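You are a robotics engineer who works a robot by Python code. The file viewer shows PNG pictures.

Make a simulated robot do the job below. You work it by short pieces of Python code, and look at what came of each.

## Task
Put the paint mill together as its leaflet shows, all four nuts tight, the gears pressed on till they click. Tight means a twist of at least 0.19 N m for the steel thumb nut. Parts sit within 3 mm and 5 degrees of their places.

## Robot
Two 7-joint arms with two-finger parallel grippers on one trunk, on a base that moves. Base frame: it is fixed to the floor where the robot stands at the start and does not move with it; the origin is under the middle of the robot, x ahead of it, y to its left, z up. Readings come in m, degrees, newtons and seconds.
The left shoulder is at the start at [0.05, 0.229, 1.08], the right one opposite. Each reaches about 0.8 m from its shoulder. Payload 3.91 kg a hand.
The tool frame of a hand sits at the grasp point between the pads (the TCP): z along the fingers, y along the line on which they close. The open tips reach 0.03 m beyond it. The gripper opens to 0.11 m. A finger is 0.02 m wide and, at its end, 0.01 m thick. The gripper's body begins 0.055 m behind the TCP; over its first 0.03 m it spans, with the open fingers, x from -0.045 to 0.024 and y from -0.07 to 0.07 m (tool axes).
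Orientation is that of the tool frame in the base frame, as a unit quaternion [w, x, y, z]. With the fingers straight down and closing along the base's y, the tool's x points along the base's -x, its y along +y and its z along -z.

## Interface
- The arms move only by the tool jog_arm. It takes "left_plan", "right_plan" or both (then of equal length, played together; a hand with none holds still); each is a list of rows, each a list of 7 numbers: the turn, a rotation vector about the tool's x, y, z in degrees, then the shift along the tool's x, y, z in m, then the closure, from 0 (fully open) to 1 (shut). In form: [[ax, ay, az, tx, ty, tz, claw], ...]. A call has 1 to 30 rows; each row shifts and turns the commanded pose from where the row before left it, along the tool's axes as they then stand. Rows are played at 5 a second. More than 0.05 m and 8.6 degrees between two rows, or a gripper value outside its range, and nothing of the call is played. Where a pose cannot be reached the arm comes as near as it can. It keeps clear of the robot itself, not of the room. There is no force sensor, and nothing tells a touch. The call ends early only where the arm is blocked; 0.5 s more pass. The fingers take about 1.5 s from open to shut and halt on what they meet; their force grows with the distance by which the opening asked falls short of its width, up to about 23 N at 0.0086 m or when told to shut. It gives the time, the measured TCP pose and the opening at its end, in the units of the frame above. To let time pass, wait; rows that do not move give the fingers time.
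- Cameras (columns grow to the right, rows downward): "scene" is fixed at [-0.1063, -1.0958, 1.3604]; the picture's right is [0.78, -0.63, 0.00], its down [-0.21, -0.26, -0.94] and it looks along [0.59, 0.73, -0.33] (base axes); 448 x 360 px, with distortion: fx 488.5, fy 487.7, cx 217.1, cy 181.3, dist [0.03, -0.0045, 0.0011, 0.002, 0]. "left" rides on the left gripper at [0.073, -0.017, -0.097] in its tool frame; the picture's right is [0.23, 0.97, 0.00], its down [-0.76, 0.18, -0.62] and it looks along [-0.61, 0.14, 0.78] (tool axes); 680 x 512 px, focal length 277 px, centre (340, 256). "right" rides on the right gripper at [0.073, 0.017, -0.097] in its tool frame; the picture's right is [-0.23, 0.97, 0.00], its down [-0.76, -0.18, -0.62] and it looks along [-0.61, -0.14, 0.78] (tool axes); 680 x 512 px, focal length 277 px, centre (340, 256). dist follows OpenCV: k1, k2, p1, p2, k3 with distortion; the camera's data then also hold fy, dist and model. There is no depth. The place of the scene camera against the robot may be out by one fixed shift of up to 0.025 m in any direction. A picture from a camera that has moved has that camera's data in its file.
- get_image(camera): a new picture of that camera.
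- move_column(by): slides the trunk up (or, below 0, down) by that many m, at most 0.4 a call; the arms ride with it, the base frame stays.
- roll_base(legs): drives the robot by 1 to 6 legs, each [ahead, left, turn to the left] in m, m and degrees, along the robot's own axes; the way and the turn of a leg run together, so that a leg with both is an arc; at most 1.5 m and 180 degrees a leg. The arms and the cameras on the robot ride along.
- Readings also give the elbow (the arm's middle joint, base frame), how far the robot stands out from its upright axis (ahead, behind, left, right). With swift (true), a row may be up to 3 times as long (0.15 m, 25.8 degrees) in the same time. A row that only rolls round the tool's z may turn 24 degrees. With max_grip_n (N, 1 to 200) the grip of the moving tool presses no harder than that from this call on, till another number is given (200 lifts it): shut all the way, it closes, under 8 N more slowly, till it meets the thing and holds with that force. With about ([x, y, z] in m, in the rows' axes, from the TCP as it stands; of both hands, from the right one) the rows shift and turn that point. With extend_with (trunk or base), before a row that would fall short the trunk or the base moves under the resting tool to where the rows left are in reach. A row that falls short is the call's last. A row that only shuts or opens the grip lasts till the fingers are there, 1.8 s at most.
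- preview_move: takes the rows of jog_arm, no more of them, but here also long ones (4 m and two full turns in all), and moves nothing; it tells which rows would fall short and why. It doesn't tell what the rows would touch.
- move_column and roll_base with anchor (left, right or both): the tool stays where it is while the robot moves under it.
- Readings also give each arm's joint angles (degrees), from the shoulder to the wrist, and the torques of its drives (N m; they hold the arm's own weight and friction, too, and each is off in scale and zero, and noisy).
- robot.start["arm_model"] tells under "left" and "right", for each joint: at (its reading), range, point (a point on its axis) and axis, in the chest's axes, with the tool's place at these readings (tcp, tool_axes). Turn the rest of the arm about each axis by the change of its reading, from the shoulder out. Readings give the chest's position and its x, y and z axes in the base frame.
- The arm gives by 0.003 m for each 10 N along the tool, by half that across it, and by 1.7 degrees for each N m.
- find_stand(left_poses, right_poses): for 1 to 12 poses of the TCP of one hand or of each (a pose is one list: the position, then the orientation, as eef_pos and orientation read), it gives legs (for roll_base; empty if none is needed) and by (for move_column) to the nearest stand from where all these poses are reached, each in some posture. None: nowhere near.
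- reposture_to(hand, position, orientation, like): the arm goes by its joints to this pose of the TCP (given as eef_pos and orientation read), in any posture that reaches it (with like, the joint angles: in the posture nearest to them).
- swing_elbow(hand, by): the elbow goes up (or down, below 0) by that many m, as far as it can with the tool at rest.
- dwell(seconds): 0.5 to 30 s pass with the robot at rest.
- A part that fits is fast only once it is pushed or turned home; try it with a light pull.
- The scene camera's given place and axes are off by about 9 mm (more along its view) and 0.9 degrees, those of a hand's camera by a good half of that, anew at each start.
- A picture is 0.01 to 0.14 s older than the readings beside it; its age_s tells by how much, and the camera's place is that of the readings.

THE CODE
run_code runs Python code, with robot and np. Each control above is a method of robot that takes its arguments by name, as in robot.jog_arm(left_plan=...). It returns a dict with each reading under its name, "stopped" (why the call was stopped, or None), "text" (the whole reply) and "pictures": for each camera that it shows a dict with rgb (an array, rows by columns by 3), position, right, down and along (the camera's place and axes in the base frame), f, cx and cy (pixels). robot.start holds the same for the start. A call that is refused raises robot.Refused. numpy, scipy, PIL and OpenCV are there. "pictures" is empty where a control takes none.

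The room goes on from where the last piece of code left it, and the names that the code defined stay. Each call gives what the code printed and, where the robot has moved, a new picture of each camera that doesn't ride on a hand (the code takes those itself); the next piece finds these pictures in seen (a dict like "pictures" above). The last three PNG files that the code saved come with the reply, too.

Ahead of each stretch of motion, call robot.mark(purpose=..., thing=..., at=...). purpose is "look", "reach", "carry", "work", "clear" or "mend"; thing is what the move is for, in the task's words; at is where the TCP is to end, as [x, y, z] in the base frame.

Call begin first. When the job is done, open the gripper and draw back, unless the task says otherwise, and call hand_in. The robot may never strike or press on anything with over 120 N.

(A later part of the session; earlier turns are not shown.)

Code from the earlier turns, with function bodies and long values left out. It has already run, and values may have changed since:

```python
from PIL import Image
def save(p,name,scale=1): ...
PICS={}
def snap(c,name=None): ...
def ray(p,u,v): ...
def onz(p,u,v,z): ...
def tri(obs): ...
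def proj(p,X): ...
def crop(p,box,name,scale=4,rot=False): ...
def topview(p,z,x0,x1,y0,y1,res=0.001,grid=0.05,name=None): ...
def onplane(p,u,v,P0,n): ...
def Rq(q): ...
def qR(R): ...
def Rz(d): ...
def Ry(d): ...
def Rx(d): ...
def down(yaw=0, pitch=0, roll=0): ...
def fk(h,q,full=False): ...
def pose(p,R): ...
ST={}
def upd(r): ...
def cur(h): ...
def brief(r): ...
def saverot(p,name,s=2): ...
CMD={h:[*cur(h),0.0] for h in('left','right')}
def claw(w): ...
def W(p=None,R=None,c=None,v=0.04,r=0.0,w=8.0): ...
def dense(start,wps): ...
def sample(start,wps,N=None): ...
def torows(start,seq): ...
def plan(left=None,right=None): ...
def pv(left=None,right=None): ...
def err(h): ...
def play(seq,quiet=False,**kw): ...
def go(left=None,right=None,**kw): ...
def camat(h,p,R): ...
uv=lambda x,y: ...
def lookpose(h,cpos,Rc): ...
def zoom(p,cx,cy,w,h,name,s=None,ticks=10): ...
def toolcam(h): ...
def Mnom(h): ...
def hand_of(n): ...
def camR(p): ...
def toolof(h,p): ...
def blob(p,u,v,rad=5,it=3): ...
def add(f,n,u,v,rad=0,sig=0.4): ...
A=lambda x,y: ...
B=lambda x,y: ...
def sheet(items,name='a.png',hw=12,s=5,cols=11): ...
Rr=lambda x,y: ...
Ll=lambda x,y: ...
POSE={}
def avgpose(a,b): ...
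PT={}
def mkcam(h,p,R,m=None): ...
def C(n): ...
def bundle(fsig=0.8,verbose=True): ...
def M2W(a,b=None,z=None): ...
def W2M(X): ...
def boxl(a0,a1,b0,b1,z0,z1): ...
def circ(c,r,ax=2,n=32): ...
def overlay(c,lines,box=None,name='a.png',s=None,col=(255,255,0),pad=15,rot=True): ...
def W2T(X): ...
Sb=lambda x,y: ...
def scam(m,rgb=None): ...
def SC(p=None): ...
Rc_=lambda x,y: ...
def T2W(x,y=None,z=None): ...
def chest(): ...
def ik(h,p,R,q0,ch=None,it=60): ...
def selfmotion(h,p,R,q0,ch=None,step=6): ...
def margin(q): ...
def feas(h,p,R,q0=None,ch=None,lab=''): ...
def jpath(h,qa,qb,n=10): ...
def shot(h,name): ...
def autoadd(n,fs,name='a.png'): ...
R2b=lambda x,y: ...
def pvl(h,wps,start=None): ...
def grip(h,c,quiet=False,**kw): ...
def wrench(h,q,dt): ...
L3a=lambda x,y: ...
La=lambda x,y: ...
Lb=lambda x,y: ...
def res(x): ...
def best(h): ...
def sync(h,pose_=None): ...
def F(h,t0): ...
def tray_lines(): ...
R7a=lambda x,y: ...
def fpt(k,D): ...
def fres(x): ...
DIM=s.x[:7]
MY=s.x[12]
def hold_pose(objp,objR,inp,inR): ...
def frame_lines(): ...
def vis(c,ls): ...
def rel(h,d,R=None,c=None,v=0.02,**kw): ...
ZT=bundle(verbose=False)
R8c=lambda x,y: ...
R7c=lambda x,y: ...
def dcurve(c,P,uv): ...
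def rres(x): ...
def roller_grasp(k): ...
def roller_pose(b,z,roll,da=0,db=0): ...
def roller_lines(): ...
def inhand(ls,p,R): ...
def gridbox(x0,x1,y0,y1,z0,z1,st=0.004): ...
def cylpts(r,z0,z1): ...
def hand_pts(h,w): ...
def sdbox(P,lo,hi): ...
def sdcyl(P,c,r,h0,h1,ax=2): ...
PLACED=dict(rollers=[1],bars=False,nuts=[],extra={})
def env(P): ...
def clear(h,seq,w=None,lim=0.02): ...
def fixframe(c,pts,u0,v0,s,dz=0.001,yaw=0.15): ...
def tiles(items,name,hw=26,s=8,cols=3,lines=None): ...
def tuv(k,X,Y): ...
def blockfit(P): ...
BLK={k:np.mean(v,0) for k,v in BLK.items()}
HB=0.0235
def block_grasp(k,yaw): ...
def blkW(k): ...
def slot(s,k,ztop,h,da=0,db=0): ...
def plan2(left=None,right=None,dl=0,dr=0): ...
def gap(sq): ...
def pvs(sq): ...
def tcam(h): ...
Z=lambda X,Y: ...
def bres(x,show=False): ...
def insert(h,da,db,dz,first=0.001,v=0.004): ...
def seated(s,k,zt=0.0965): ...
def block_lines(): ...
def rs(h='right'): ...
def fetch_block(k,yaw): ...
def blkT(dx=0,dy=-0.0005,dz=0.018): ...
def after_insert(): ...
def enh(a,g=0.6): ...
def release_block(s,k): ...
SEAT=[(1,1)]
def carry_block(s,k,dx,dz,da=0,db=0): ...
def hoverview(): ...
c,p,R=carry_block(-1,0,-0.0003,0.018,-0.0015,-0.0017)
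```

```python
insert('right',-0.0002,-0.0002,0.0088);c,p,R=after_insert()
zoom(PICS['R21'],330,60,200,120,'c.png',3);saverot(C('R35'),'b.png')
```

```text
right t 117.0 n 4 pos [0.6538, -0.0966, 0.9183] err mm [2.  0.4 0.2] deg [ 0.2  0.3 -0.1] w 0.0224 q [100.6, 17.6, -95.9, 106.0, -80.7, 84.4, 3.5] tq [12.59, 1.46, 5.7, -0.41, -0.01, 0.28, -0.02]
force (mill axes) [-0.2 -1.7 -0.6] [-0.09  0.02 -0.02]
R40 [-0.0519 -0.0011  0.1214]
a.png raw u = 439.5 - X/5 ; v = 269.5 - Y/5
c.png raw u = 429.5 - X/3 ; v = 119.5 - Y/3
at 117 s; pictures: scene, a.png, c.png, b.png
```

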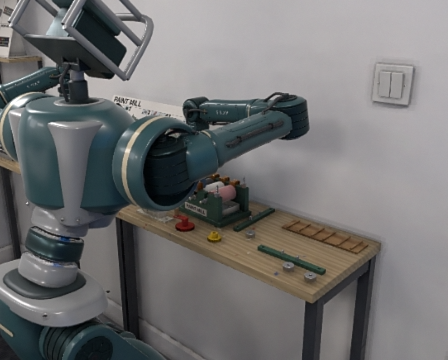

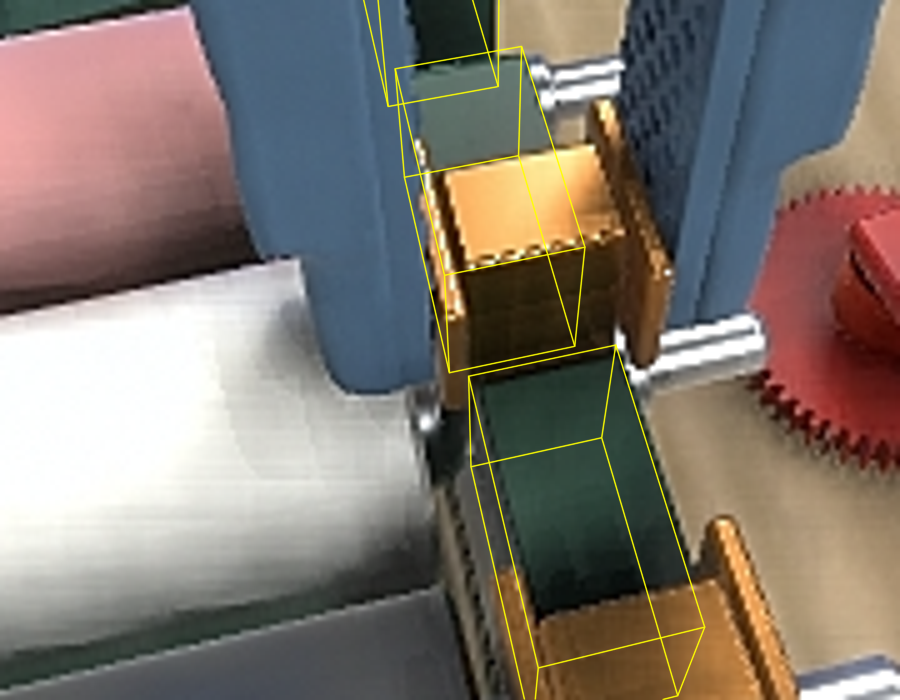

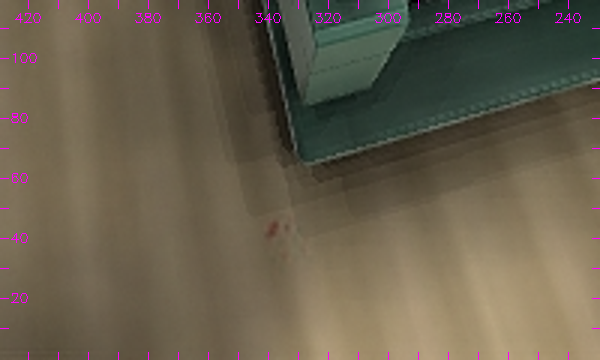

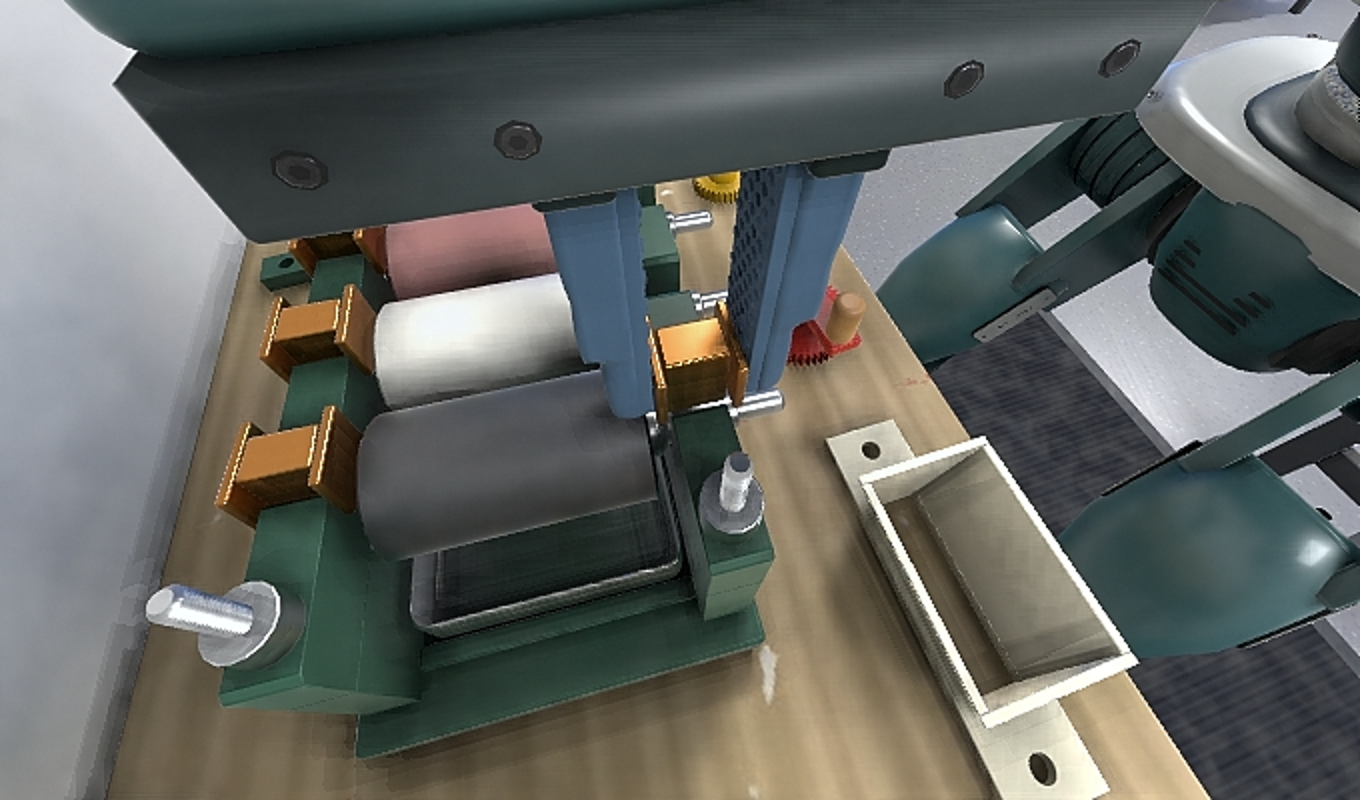

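```python
release_block(-1,0)
HP=[tri([(C('R35'),*A(*a)),(C('L1'),*A(*b))]) for a,b in[((862,483),(812,645)),((985,438),(800,743)),((1135,661),(680,703)),((990,722),(697,611))]]
for X,e in HP: print(X,W2T(X),e)
print(tri([(C('R35'),*A(871,450)),(C('L1'),*A(824,706))]),tri([(C('R35'),*A(1042,769)),(C('L1'),*A(663,652))]))
Zl=lambda X,Y:(459.5-X/12,343.5-Y/12)
P=np.array([onz(C('L13'),*Zl(*a),ZT+0.022) for a in[(212,270),(290,150),(410,280),(478,165)]]);print(P,blockfit(P))
print([onz(C('L13'),*Zl(*a),ZT+0.0167) for a in[(235,335),(400,345),(310,180),(440,190)]])
c,p,R=rs('left');saverot(c,'a.png',1)
```

```text
b.png raw u = 449.5 - X/4 ; v = 269.5 - Y/4
R41 [-0.052  -0.0017  0.1212]
[ 0.5956 -0.0344  0.8395] [ 0.5848 -0.118   0.8395] [0.001, 0.001]
[ 0.5488 -0.0411  0.8416] [ 0.5375 -0.1181  0.8416] [0.0001, 0.0001]
[0.5384 0.0255 0.8395] [ 0.5366 -0.0506  0.8395] [0.0003, 0.0003]
[0.5844 0.033  0.8391] [ 0.5832 -0.0496  0.8391] [0.0016, 0.0016]
(array([ 0.5739, -0.0558,  0.8046]), [0.0002, 0.0002]) (array([0.5591, 0.0467, 0.8035]), [0.0004, 0.0004])
[[0.579  0.0927 0.819 ]
 [0.5766 0.112  0.819 ]
 [0.5982 0.0972 0.819 ]
 [0.5959 0.1155 0.819 ]] (array([0.5874, 0.1043, 0.819 ]), np.float64(7.042422197057476), np.float64(11.756022774920766), np.float64(0.018934038327308035), np.float64(0.0196556441640153))
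[array([0.5814, 0.09  , 0.8137]), array([0.5976, 0.0935, 0.8137]), array([0.5761, 0.1141, 0.8137]), array([0.5896, 0.1166, 0.8137])]
at 118 s; pictures: scene, b.png, a.png
```

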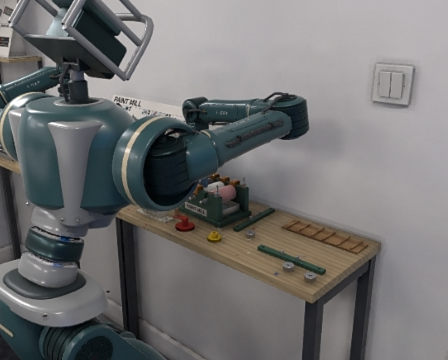

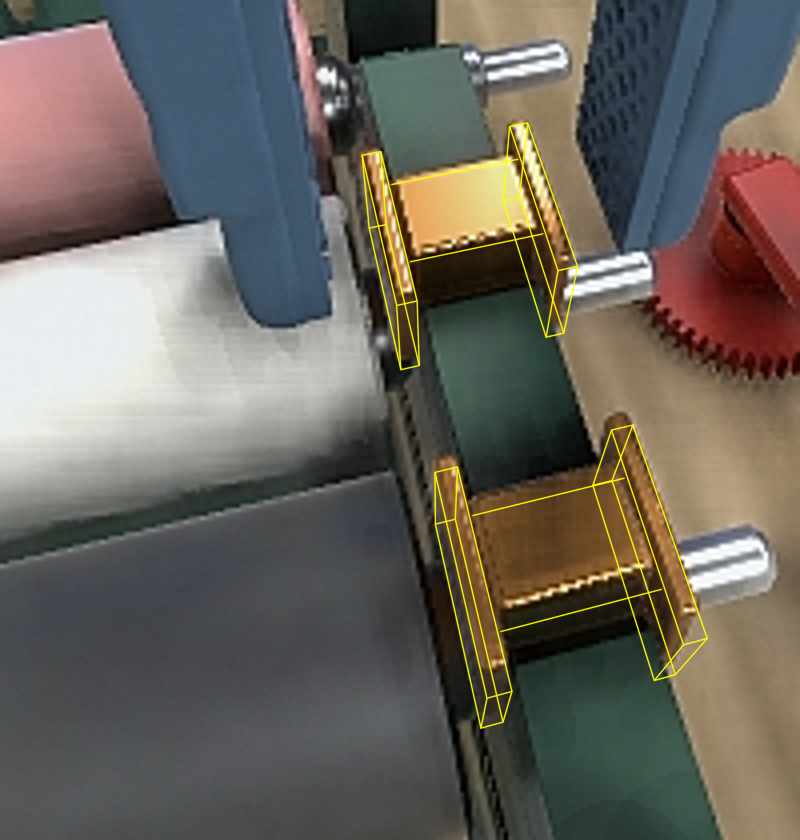

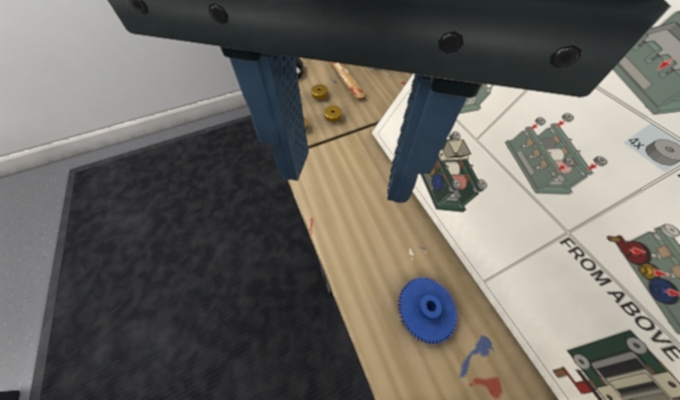

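```python
PLACED['extra']['hopper']=lambda P:np.minimum(sdbox(W2T(P),[0.536,-0.119,ZT],[0.586,-0.049,ZT+0.044]),sdbox(W2T(P),[0.548,-0.147,ZT],[0.574,-0.021,ZT+0.007]))
PLACED['extra']['blocks']=lambda P:np.minimum.reduce([sdbox(W2M(P),[s*DIM[0]-.0113,k*DIM[6]-.011,.075],[s*DIM[0]+.0113,k*DIM[6]+.011,.0965]) for s,k in SEAT])
sync('right',POSE['R41'])
LB=np.array([0.5874,0.1043,ZT+0.011]);LY=10.0
def lying_plan(tilt,t_in=0.008,s_in=0.0):
    Rp=Rz(LY)@Rx(tilt)@down(-90)
    top=LB+Rz(LY)@[0,-0.0095,0]              # middle of the block's top face
    tip=top+Rz(LY)@[0,t_in,-s_in];pp=tip-0.03*Rp[:,2]
    Rl=Rz(LY)@Rx(90);inp=Rp.T@(top-pp);inR=Rp.T@Rl
    return pp,Rp,inp,inR
for tilt in(30,40):
    pp,Rp,inp,inR=lying_plan(tilt)
    pe,Re=hold_pose(M2W(-DIM[0],-DIM[6],0.102),Rz(MY+180),inp,inR);print(tilt,Re.round(2).tolist())
    clear('right',[(pp,Rp,0)],0.036);clear('right',[(pe,Re,0)],0.023)
    feas('right',pp,Rp,lab='pick')
    for q0 in([80,55,-87,123,-95,30,165],[80,55,-87,123,85,-30,-10]): feas('right',pe,Re,q0,lab='place')
    for sg in(-1,1):
        wps=[W(CMD['right'][0]+[0,0,0.06]),W(pp-0.1*Rp[:,2],Rp),W(pp),W(pp+[0,0,0.14])]
        for f in(0.25,0.5,0.75,1): wps.append(W((pp+[0,0,0.17])*(1-f)+(pe+[0,0,0.07])*f,Rz(LY+(MY-LY)*f)@Rx(tilt+(90-2*tilt)*f)@down(-90+sg*180*f)))
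        wps.append(W(pe,Re));pvl('right',wps)
```

```text
30 [[0.04, -1.0, -0.06], [-0.5, -0.07, 0.86], [-0.87, -0.0, -0.5]]
right 1 {'finger/table': (0.006, 0), 'finger/leaflet': (0.0175, 0), 'body/hopper': (0.0181, 0)}
right 1 {'finger/frame': (0.0035, 0), 'finger/stud': (0.0061, 0), 'finger/roller': (-0.0025, 0)}
pick best margin 23 [  77.   -0.  -92.   93. -106.   59.    5.] elbow [ 0.66 -0.3   1.01] share ok 0.38
place best margin 19 [ 107.   57. -126.  125.  -33.   17.  110.] elbow [ 0.59 -0.59  1.12] share ok 0.46
place best margin 19 [ 16.  19. -10. 125.  77. -91. -37.] elbow [ 0.49 -0.46  0.8 ] share ok 0.41
right every row is in reach
right right hand would fall short: row 8, 9 (row 8: joint 7 at its end (1 is at the shoulder); short by 0.033 m and 23.0 degrees; another posture of the arm reaches the last pose; with extend_with the robot looks for a place from which the rows are in reach)
40 [[0.05, -1.0, -0.06], [-0.64, -0.07, 0.76], [-0.77, -0.0, -0.64]]
right 1 {'finger/table': (0.0046, 0), 'finger/leaflet': (0.0162, 0), 'body/leaflet': (0.0195, 0), 'body/frame': (0.0164, 0), 'body/stud': (0.0191, 0), 'body/hopper': (0.0032, 0), 'wrist/frame': (0.0171, 0), 'wrist/stud': (0.0106, 0)}
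right 1 {'finger/frame': (0.0036, 0), 'finger/stud': (0.0085, 0), 'finger/roller': (-0.0011, 0)}
pick best margin 28 [  72.    5.  -91.   98. -110.   50.    4.] elbow [ 0.66 -0.33  0.98] share ok 0.57
place best margin 18 [ 113.   52. -127.  126.  -56.   21.  139.] elbow [ 0.6  -0.57  1.15] share ok 0.41
place best margin 18 [ 114.   52. -127.  126.  124.  -21.  -41.] elbow [ 0.6  -0.57  1.15] share ok 0.38
right every row is in reach
right right hand would fall short: row 8, 9 (row 8: joint 7 at its end (1 is at the shoulder); short by 0.026 m and 19.0 degrees; another posture of the arm reaches the last pose; with extend_with the robot looks for a place from which the rows are in reach)
at 118 s; pictures: scene
```

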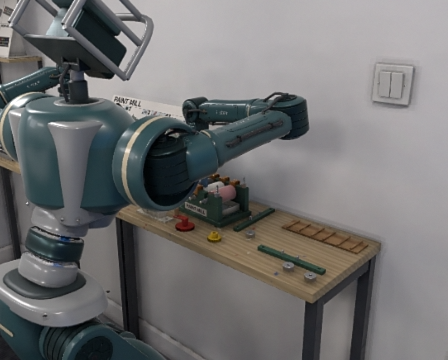

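```python
pp,Rp,inp,inR=lying_plan(33,0.005,0.002)
robot.mark(purpose='mend',thing='toppled bearing block',at=pp.tolist())
p0=CMD['right'][0]
wp=[W(p0+[0,0,0.06],r=0.025,v=0.03),W(pp-0.09*Rp[:,2]+[0,0,0.055],Rp,r=0.03),W(pp-0.045*Rp[:,2],v=0.03)]
sq=plan(right=wp);clear('right',sq['right'])
if pvs(sq):
    play(sq);c,p,R=rs();print(c['name'])
    def lieW(): return [l@(Rz(LY)@Rx(90)).T+LB+Rz(LY)@[0,-0.0095,0] for l in block_lines()+boxl(-.0085,.0085,-.0057,.0057,-HB,0)]
    u,v=proj(c,LB)[0].astype(int);a=overlay(c,lieW(),(u-35,v-35,u+35,v+35),None,10);b=zoom(c,u,v,70,70,None,10)
    Image.fromarray(np.hstack([b,a])).save('b.png');saverot(c,'a.png')
```

```text
right 11 {'finger/roller': (0.0163, 0), 'finger/blocks': (0.0105, 0), 'body/frame': (0.019, 10), 'body/stud': (0.0188, 10)}
every row is in reach
right t 120.3 n 11 pos [0.5952, 0.0587, 0.8678] err mm [-0.1 -0.9 -1.1] deg [ 0.1 -0.2  0.2] w 0.0361 q [85.6, 6.5, -95.1, 102.0, -99.9, 52.6, 7.6] tq [12.61, -0.18, 6.6, 1.1, -0.21, -0.61, 0.0]
R43
None raw u = 368.5 - X/10 ; v = 202.5 - Y/10
None raw u = 368.5 - X/10 ; v = 202.5 - Y/10
at 120 s; pictures: scene, b.png, a.png
```

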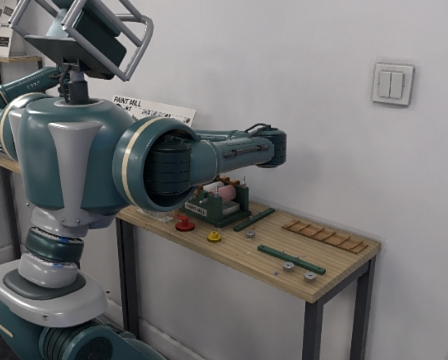

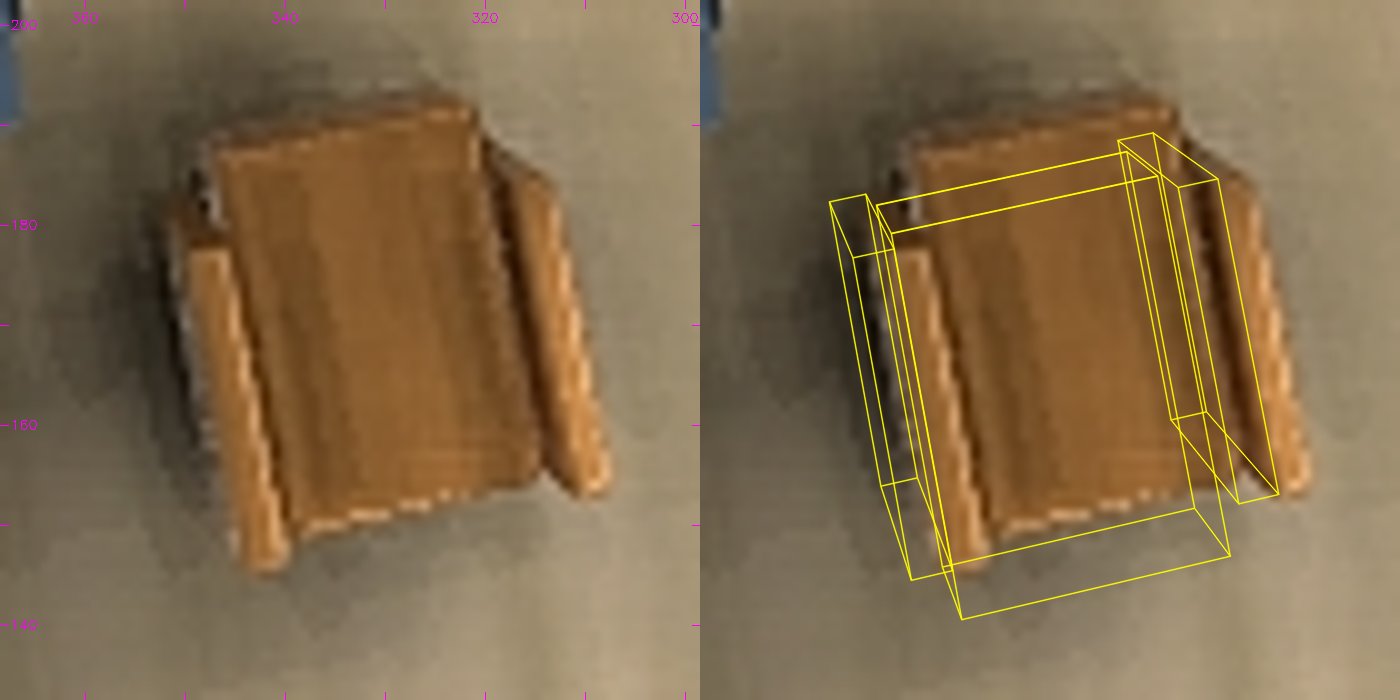

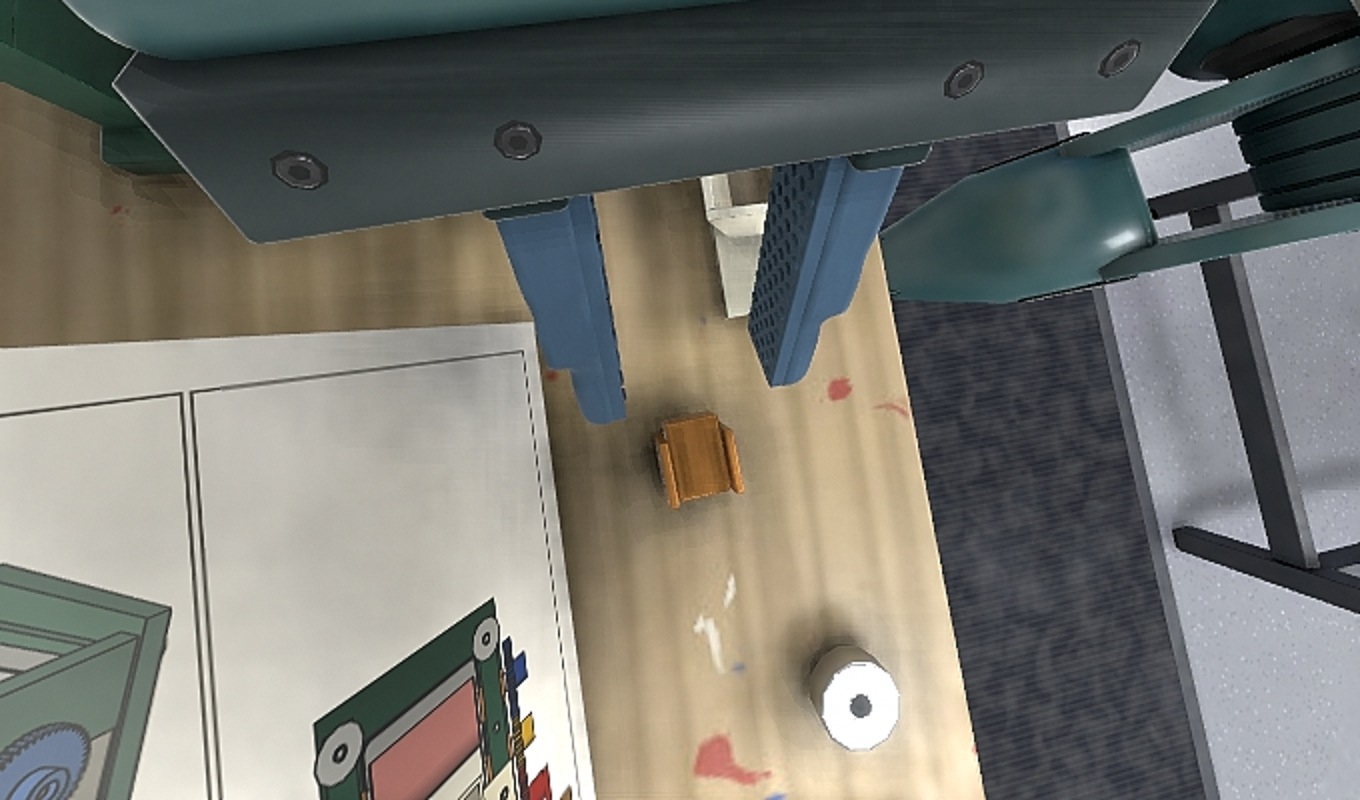

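```python
Z=lambda X,Y:(368.5-X/10,202.5-Y/10)
P=np.array([onz(c,*Z(*a),ZT+0.022) for a in[(207,248),(265,572),(532,178),(595,496)]]);f=blockfit(P);print(P,f)
LB=np.array([f[0][0],f[0][1],ZT+0.011]);LY=(f[1]+f[2])/2
def lying_plan(tilt,t_in,s_in):
    Rp=Rz(LY)@Rx(-tilt)@down(-90)
    top=LB+Rz(LY)@[0,0.0095,0]
    tip=top+Rz(LY)@[0,-t_in,-s_in];pp=tip-0.03*Rp[:,2]
    Rl=Rz(LY)@Rx(-90);return pp,Rp,Rp.T@(top-pp),Rp.T@Rl
PLACED['extra']['blue']=lambda P:sdcyl(P,PT['blue'][:2],0.029,ZT,ZT+0.021)
PLACED['extra']['nutA']=lambda P:sdcyl(P,PT['nutA'][:2],0.014,ZT,ZT+0.014)
for tilt in(20,25,30):
    pp,Rp,inp,inR=lying_plan(tilt,0.005,0.002)
    pe,Re=hold_pose(M2W(-DIM[0],-DIM[6],0.103),Rz(MY),inp,inR)
    clear('right',[(pp,Rp,0)],0.036);clear('right',[(pe,Re,0)],0.023)
    feas('right',pp,Rp,lab='pick');feas('right',pe,Re,[80,55,-87,123,-95,30,-15],lab='place')
    pvl('right',[W(pp-0.04*Rp[:,2],Rp),W(pp),W(pp+[0,0,0.14]),W(pe+[0,0,0.07],Re),W(pe)])
```

```text
[[0.5969 0.0964 0.819 ]
 [0.5937 0.1153 0.819 ]
 [0.577  0.093  0.819 ]
 [0.5736 0.1118 0.819 ]] (array([0.5853, 0.1041, 0.819 ]), np.float64(10.028418657908105), np.float64(9.879021267065298), np.float64(0.019152754751613064), np.float64(0.020275274445023878))
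right 1 {'finger/table': (0.0056, 0)}
right 1 {'finger/frame': (0.0047, 0), 'finger/stud': (0.0054, 0), 'finger/roller': (0.0002, 0)}
pick best margin -21 [  78.  -44.  -91.   32. -106.  106.  -14.] elbow [ 0.53 -0.11  1.03] share ok 0.0
place best margin 20 [ 101.   59. -126.  124.    1.   18. -109.] elbow [ 0.59 -0.6   1.1 ] share ok 0.48
right right hand would fall short: row 1, 2, 3, 4 (row 1: joint 2 at its end (1 is at the shoulder); short by 0.026 m and 18.0 degrees; another posture of the arm reaches the last pose; with extend_with the robot looks for a place from which the rows are in reach)
right 1 {'finger/table': (0.0048, 0)}
right 1 {'finger/frame': (0.0049, 0), 'finger/stud': (0.0075, 0), 'finger/roller': (0.0006, 0)}
pick OUT OF REACH
place best margin 19 [ 104.   58. -126.  125.  -16.   16.  -89.] elbow [ 0.59 -0.6   1.11] share ok 0.48
right right hand would fall short: row 1, 2, 3, 4 (row 1: joint 2 at its end (1 is at the shoulder); short by 0.032 m and 24.0 degrees; another posture of the arm reaches the last pose; with extend_with the robot looks for a place from which the rows are in reach)
right 1 {'finger/table': (0.004, 0), 'finger/leaflet': (0.0199, 0)}
right 1 {'finger/frame': (0.0052, 0), 'finger/stud': (0.0085, 0), 'finger/roller': (0.001, 0)}
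pick OUT OF REACH
place best margin 18 [ 108.   57. -126.  126.  -34.   17.  -68.] elbow [ 0.59 -0.59  1.12] share ok 0.46
right right hand would fall short: row 1, 2, 3, 4 (row 1: joint 2 at its end (1 is at the shoulder); short by 0.038 m and 28.0 degrees; another posture of the arm reaches the last pose; with extend_with the robot looks for a place from which the rows are in reach)
at 120 s; pictures: scene
```

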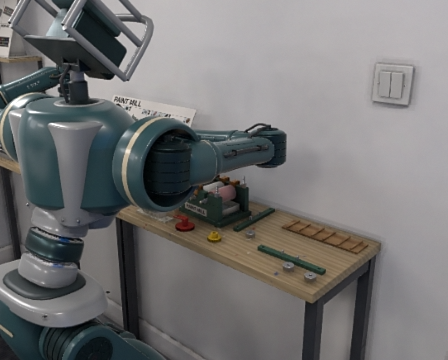

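```python
PLACED['extra']['bar1']=lambda P:sdbox(W2T(P),[0.635,-0.333,ZT],[0.815,-0.306,ZT+0.019])
PLACED['extra']['nutB']=lambda P:sdcyl(P,PT['nutB'][:2],0.014,ZT,ZT+0.014)
for tilt in(0,5,10):
    pp,Rp,inp,inR=lying_plan(tilt,0.0035,0.005)
    pe,Re=hold_pose(M2W(-DIM[0],-DIM[6],0.103),Rz(MY),inp,inR)
    clear('right',[(pp,Rp,0)],0.036);clear('right',[(pe,Re,0)],0.023)
    feas('right',pp,Rp,lab='pick');feas('right',pe,Re,[80,55,-87,123,-95,30,-15],lab='place')
    pvl('right',[W(pp-0.04*Rp[:,2],Rp),W(pp),W(pp+[0,0,0.14]),W(pe+[0,0,0.07],Re),W(pe)])
```

```text
right 1 {'finger/table': (0.006, 0), 'finger/leaflet': (0.0198, 0)}
right 1 {'finger/frame': (0.0053, 0), 'finger/stud': (0.0036, 0), 'finger/roller': (0.001, 0)}
pick best margin -0 [  80.  -23.  -91.   66. -100.   89.   -1.] elbow [ 0.61 -0.19  1.03] share ok 0.0
place best margin 27 [  76.   60. -111.  117.   25.   33. -143.] elbow [ 0.58 -0.6   1.03] share ok 0.48
right every row is in reach
right 1 {'finger/table': (0.0051, 0), 'finger/leaflet': (0.0198, 0)}
right 1 {'finger/frame': (0.0053, 0), 'finger/stud': (0.0035, 0), 'finger/roller': (0.0013, 0)}
pick best margin -4 [ 81. -27. -92.  59. -98.  93.  -3.] elbow [ 0.6  -0.17  1.04] share ok 0.0
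place best margin 25 [  83.   61. -116.  119.   23.   28. -138.] elbow [ 0.58 -0.6   1.05] share ok 0.48
right right hand would fall short: row 1, 2, 3 (row 1: joint 2 at its end (1 is at the shoulder); short by 0.007 m and 4.0 degrees; another posture of the arm reaches the last pose; with extend_with the robot looks for a place from which the rows are in reach)
right 1 {'finger/table': (0.0043, 0), 'finger/leaflet': (0.0199, 0)}
right 1 {'finger/frame': (0.0054, 0), 'finger/stud': (0.0035, 0), 'finger/roller': (0.0014, 0)}
pick best margin -9 [  77.  -32.  -87.   52. -106.  101.   -6.] elbow [ 0.58 -0.15  1.02] share ok 0.0
place best margin 23 [  91.   60. -121.  121.   20.   24. -133.] elbow [ 0.58 -0.6   1.07] share ok 0.48
right right hand would fall short: row 1, 2, 3 (row 1: joint 2 at its end (1 is at the shoulder); short by 0.013 m and 9.0 degrees; another posture of the arm reaches the last pose; with extend_with the robot looks for a place from which the rows are in reach)
at 120 s; pictures: scene
```

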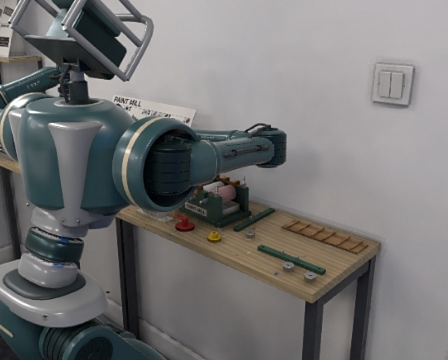

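```python
pp,Rp,inp,inR=lying_plan(-1,0.0035,0.0065)
sync('right',POSE['R43'])
wp=[W(pp+[0,0,0.028],Rp,r=0.015),W(pp,v=0.014)]
sq=plan(right=wp);clear('right',sq['right'])
def lieW(): return [l@(Rz(LY)@Rx(-90)).T+LB+Rz(LY)@[0,0.0095,0] for l in block_lines()+boxl(-.0085,.0085,-.0057,.0057,-HB,0)]
if pvs(sq):
    play(sq);c,p,R=rs();print(c['name'],(p-pp)*1000)
    a=overlay(c,lieW(),(295,170,375,260),None,8);b=zoom(c,335,215,80,90,None,8)
    Image.fromarray(np.hstack([b,a])).save('b.png')
```

```text
right 7 {'finger/table': (0.0043, 6), 'finger/leaflet': (0.0197, 6)}
every row is in reach
right t 122.1 n 7 pos [0.5836, 0.1108, 0.8333] err mm [-0.8  1.3  1.8] deg [0.  0.3 0.2] w 0.0361 q [88.3, -23.6, -99.8, 65.8, -87.3, 80.0, -0.5] tq [12.17, 0.3, 5.45, 0.22, -0.12, -0.19, 0.01]
R44 [-1.0915  1.5997  1.7269]
None raw u = 374.5 - X/8 ; v = 259.5 - Y/8
None raw u = 374.5 - X/8 ; v = 259.5 - Y/8
at 122 s; pictures: scene, b.png
```

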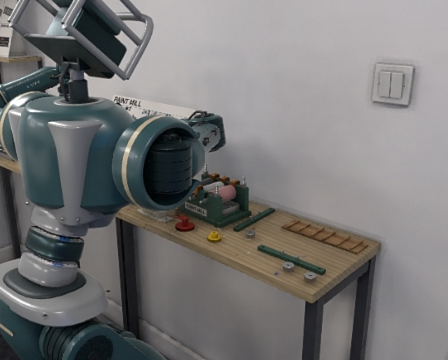

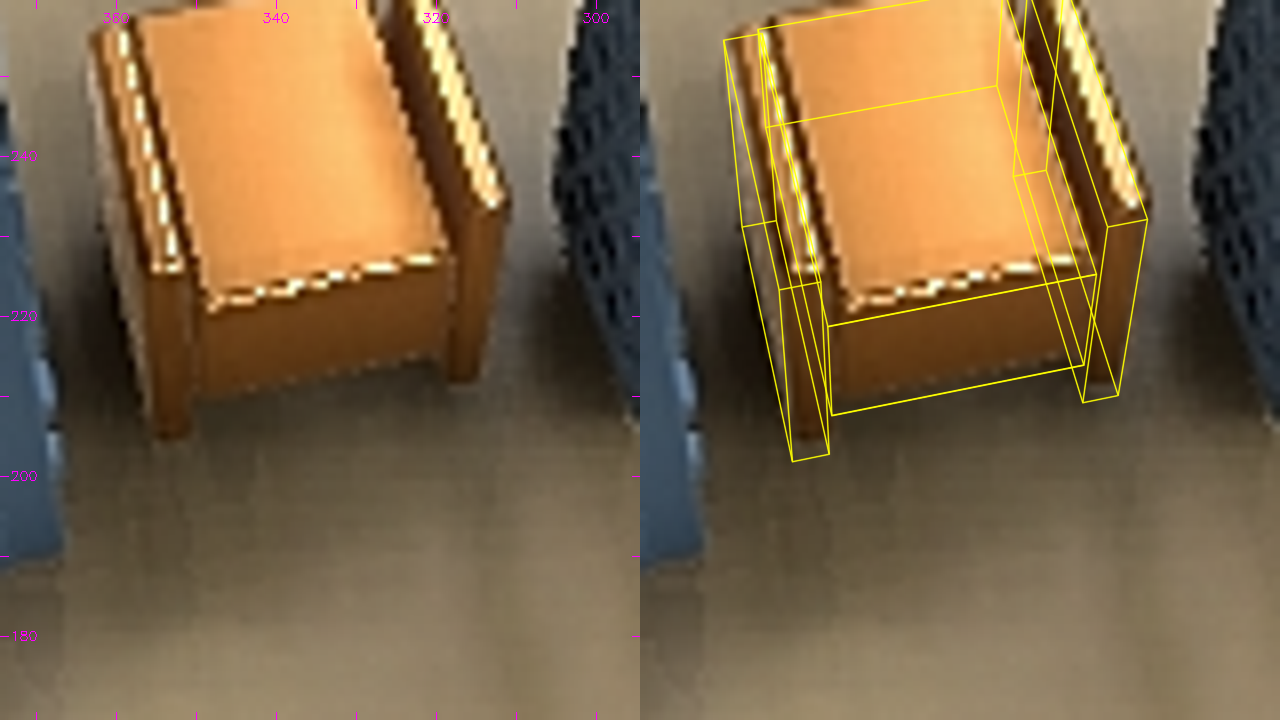

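```python
go(right=[W(CMD['right'][0]+Rz(LY)@[0,-0.0022,-0.0016],c=claw(0.031))],quiet=True)
grip('right',1.0)
c,p,R=rs();print(c['name'],(p-pp)*1000)
a=overlay(c,lieW(),(295,180,375,275),None,8);b=zoom(c,335,227,80,95,None,8)
Image.fromarray(np.hstack([b,a[:b.shape[0]]])).save('b.png')
```

```text
right t 123.8 n 1 pos [0.5863, 0.1094, 0.8314] err mm [1.5 2.  1.5] deg [0.  0.3 0.2] w 0.0222 q [88.2, -23.1, -100.1, 66.3, -87.4, 79.8, -0.4] tq [12.06, -0.07, 5.5, -0.06, -0.06, -0.09, -0.05]
R45 [ 0.4746  0.3933 -0.4532]
None raw u = 374.5 - X/8 ; v = 274.5 - Y/8
None raw u = 374.5 - X/8 ; v = 273.5 - Y/8
at 124 s; pictures: scene, b.png
```

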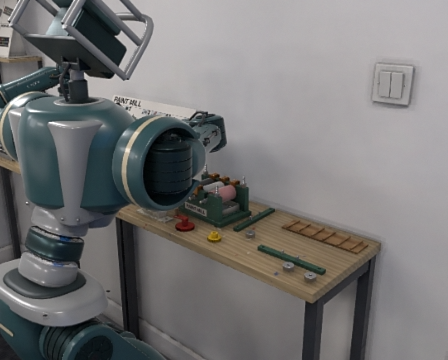

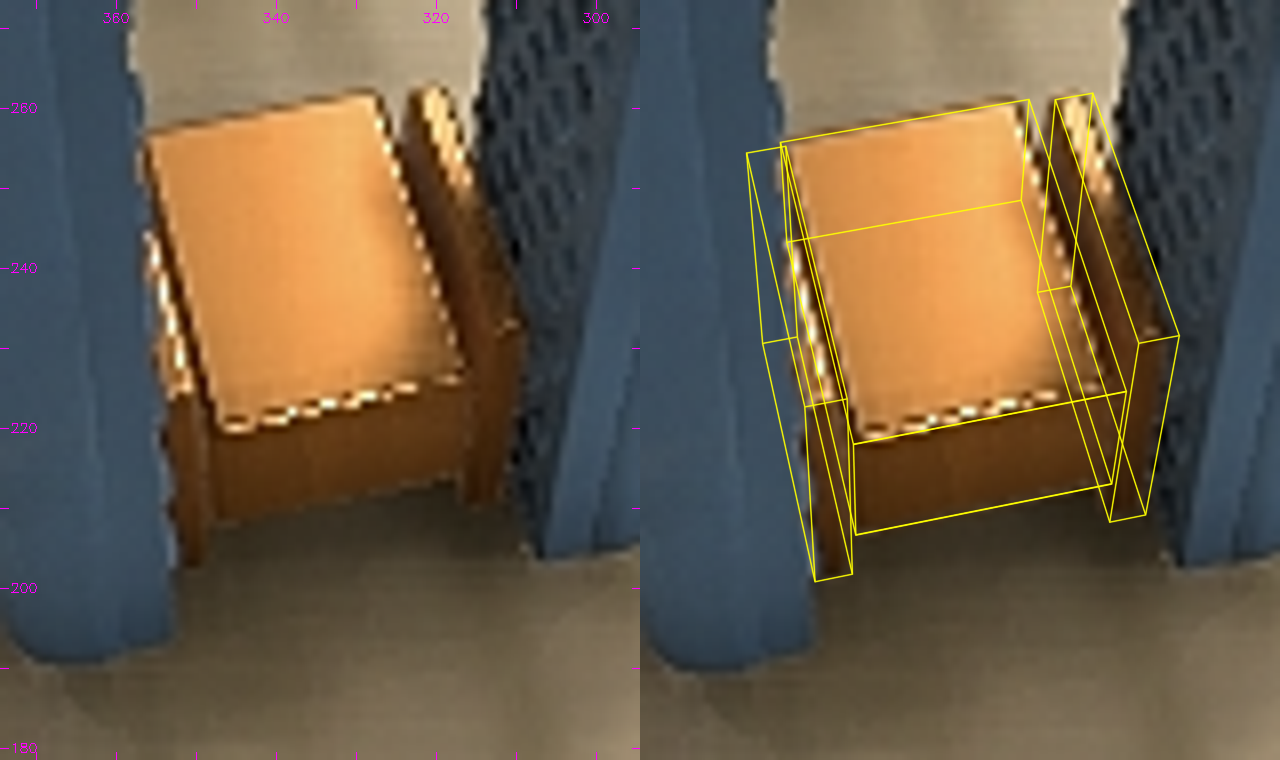

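```python
top=LB+Rz(LY)@[0,0.0095,0];inp=R.T@(top-p);inp[1]=-0.0005;inR=Rp.T@Rz(LY)@Rx(-90);print(inp)
sync('right',(p,R))
pa,Ra=hold_pose(M2W(-DIM[0],-DIM[6],0.115),Rz(MY),inp,inR)
p0=CMD['right'][0]
Rm=Rz(LY)@Rx(15)@down(-90)
wp=[W(p0+[0,-0.002,0.02],v=0.012),W(p0+[0,-0.03,0.135],Rm,r=0.05,v=0.03),W(pa+[0,0,0.07],Ra,r=0.03),W(pa,v=0.02)]
sq=plan(right=wp);clear('right',sq['right'],0.023)
robot.mark(purpose='carry',thing='bearing block',at=(pa-[0,0,0.012]).tolist())
if pvs(sq):
    play(sq);c,p,R=rs();print(c['name'],W2M(p+R@inp))
    BL_=[(l@inR.T+inp)@R.T+p for l in block_lines()]
    overlay(c,vis(c,[M2W(l) for l in frame_lines()]),(200,120,480,340),'a.png',4)
    a=overlay(c,BL_,(295,190,375,300),None,8);b=zoom(c,335,245,80,110,None,8)
    Image.fromarray(enh(np.hstack([b,a]),0.7)).save('b.png')
```

```text
[ 0.0033 -0.0005  0.0231]
right 20 {'finger/table': (0.0094, 0), 'finger/stud': (0.0057, 19), 'finger/frame': (0.0157, 19), 'finger/roller': (0.0132, 19)}
every row is in reach
right t 128.1 n 20 pos [0.6587, -0.1611, 0.9276] err mm [ 0.  -0.9 19.4] deg [ 0.5 -1.3 -0. ] w 0.0 q [23.0, 53.1, -41.7, 118.8, -40.3, 36.4, -84.2] tq [-7.94, 10.59, -10.27, -7.78, -4.51, 0.84, -0.05]
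R46 [-0.0525 -0.0426  0.135 ]
a.png raw u = 479.5 - X/4 ; v = 339.5 - Y/4
None raw u = 374.5 - X/8 ; v = 299.5 - Y/8
None raw u = 374.5 - X/8 ; v = 299.5 - Y/8
at 128 s; pictures: scene, a.png, b.png
```

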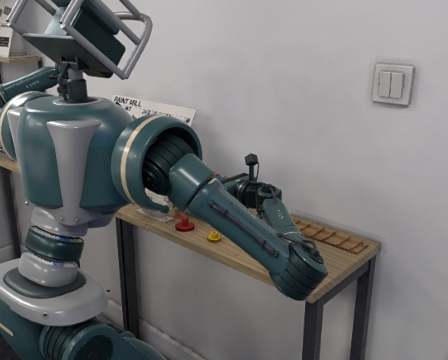

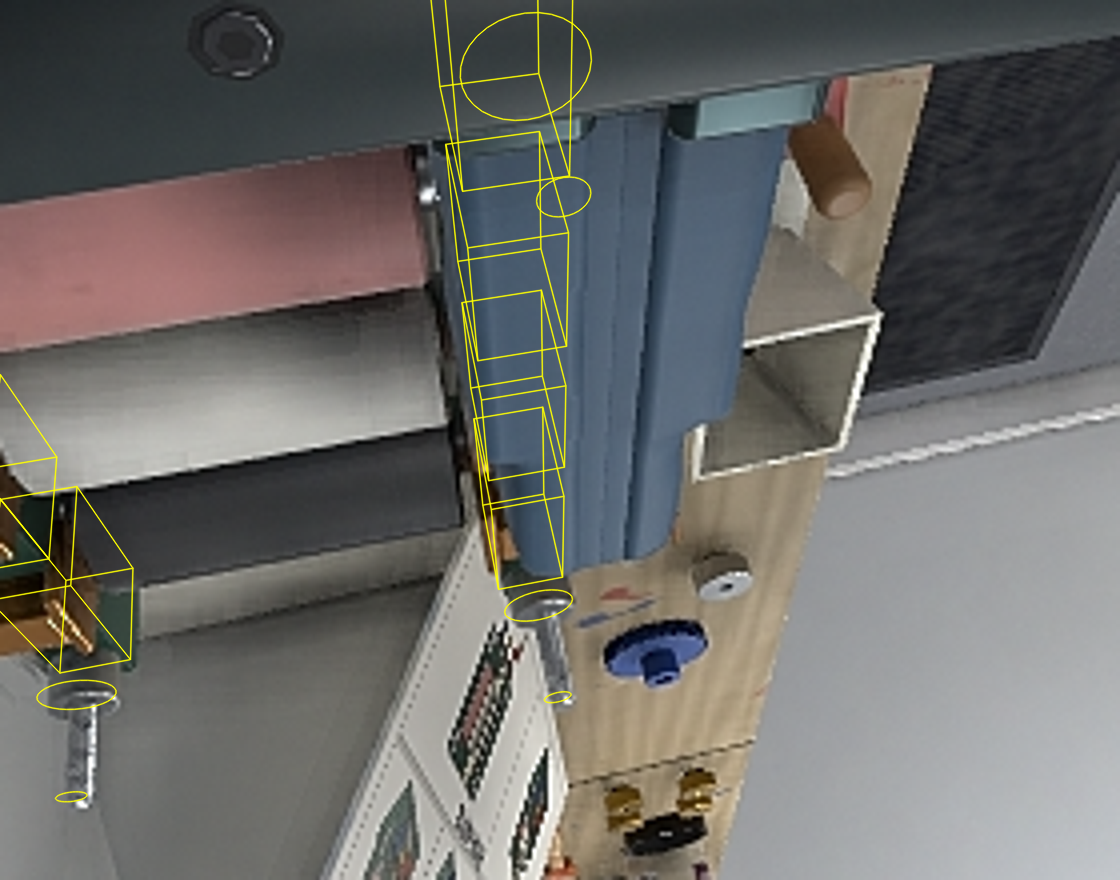

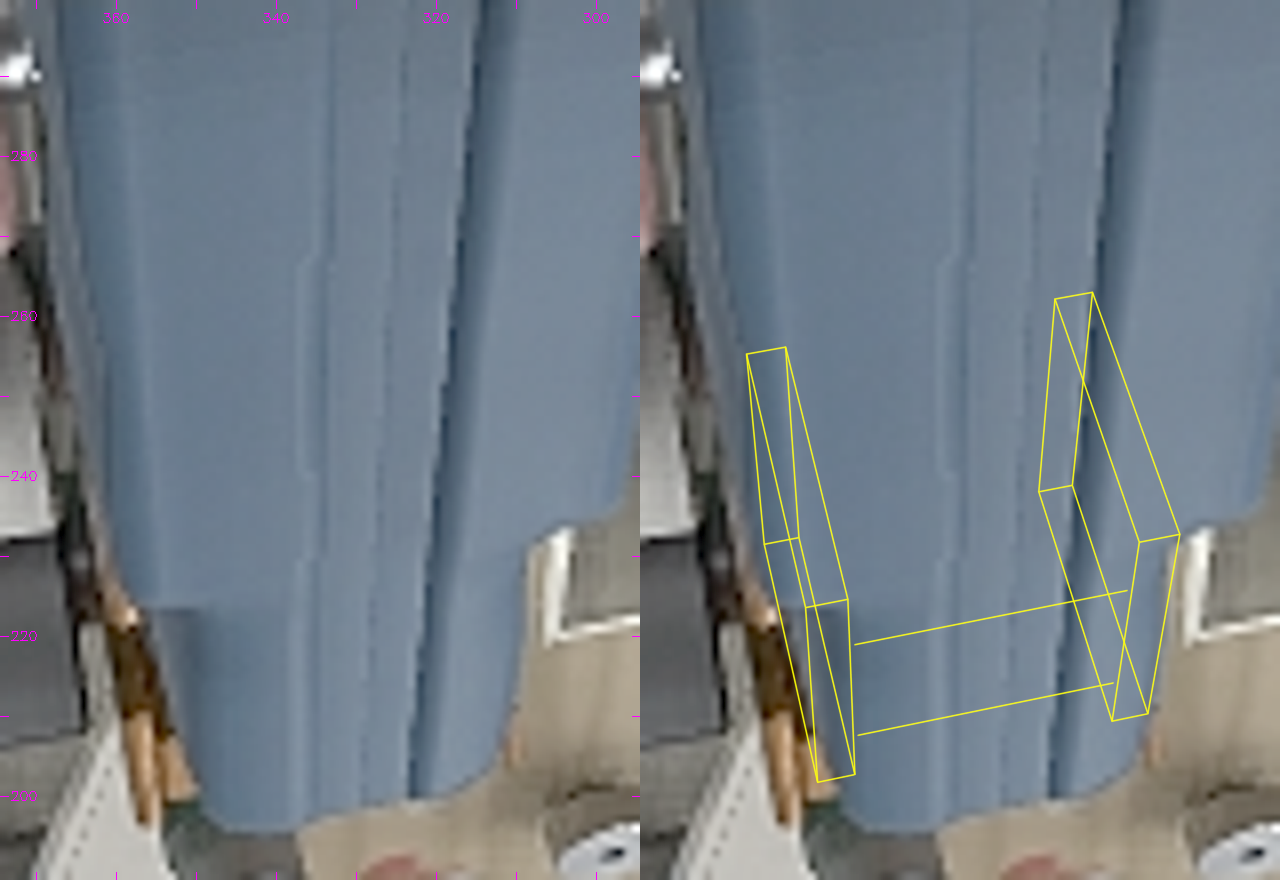

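```python
print(ST['right_elbow'],W2T(ST['right_elbow']),wrench('right',ST['right_joint angles'],np.array(ST['right_joint torques'])-np.array([5,3,4,2,0,0,0])))
robot.mark(purpose='mend',thing='toppled bearing block',at=(CMD['right'][0]+[0,0,0.06]).tolist())
go(right=[W(CMD['right'][0]+[0,0,0.06],c=claw(0.02),v=0.025)])
print(ST['right_elbow'])
c,p,R=rs();saverot(c,'a.png');print(c['name'])
Image.fromarray(snap('scene')['rgb']).crop((120,140,390,310)).resize((1350,850),Image.BICUBIC).save('c.png')
saverot(rs('left')[0],'b.png')
```

```text
[0.5028, -0.596, 0.9061] [ 0.4138 -0.6609  0.9061] (array([ -3.3859,  -0.5839, -42.1975]), array([ 0.0927,  0.0076, -0.6451]))
right t 129.3 n 4 pos [0.6585, -0.1621, 0.9696] err mm [-0.2 -1.9  1.4] deg [-0.2 -0.3 -0.1] w 0.0198 q [29.3, 56.3, -42.4, 123.5, -41.5, 33.4, -74.6] tq [7.61, 4.79, 5.43, 3.59, 0.52, -0.41, -0.08]
[0.5163, -0.6046, 0.9285]
R47
at 129 s; pictures: scene, a.png, c.png, b.png
```

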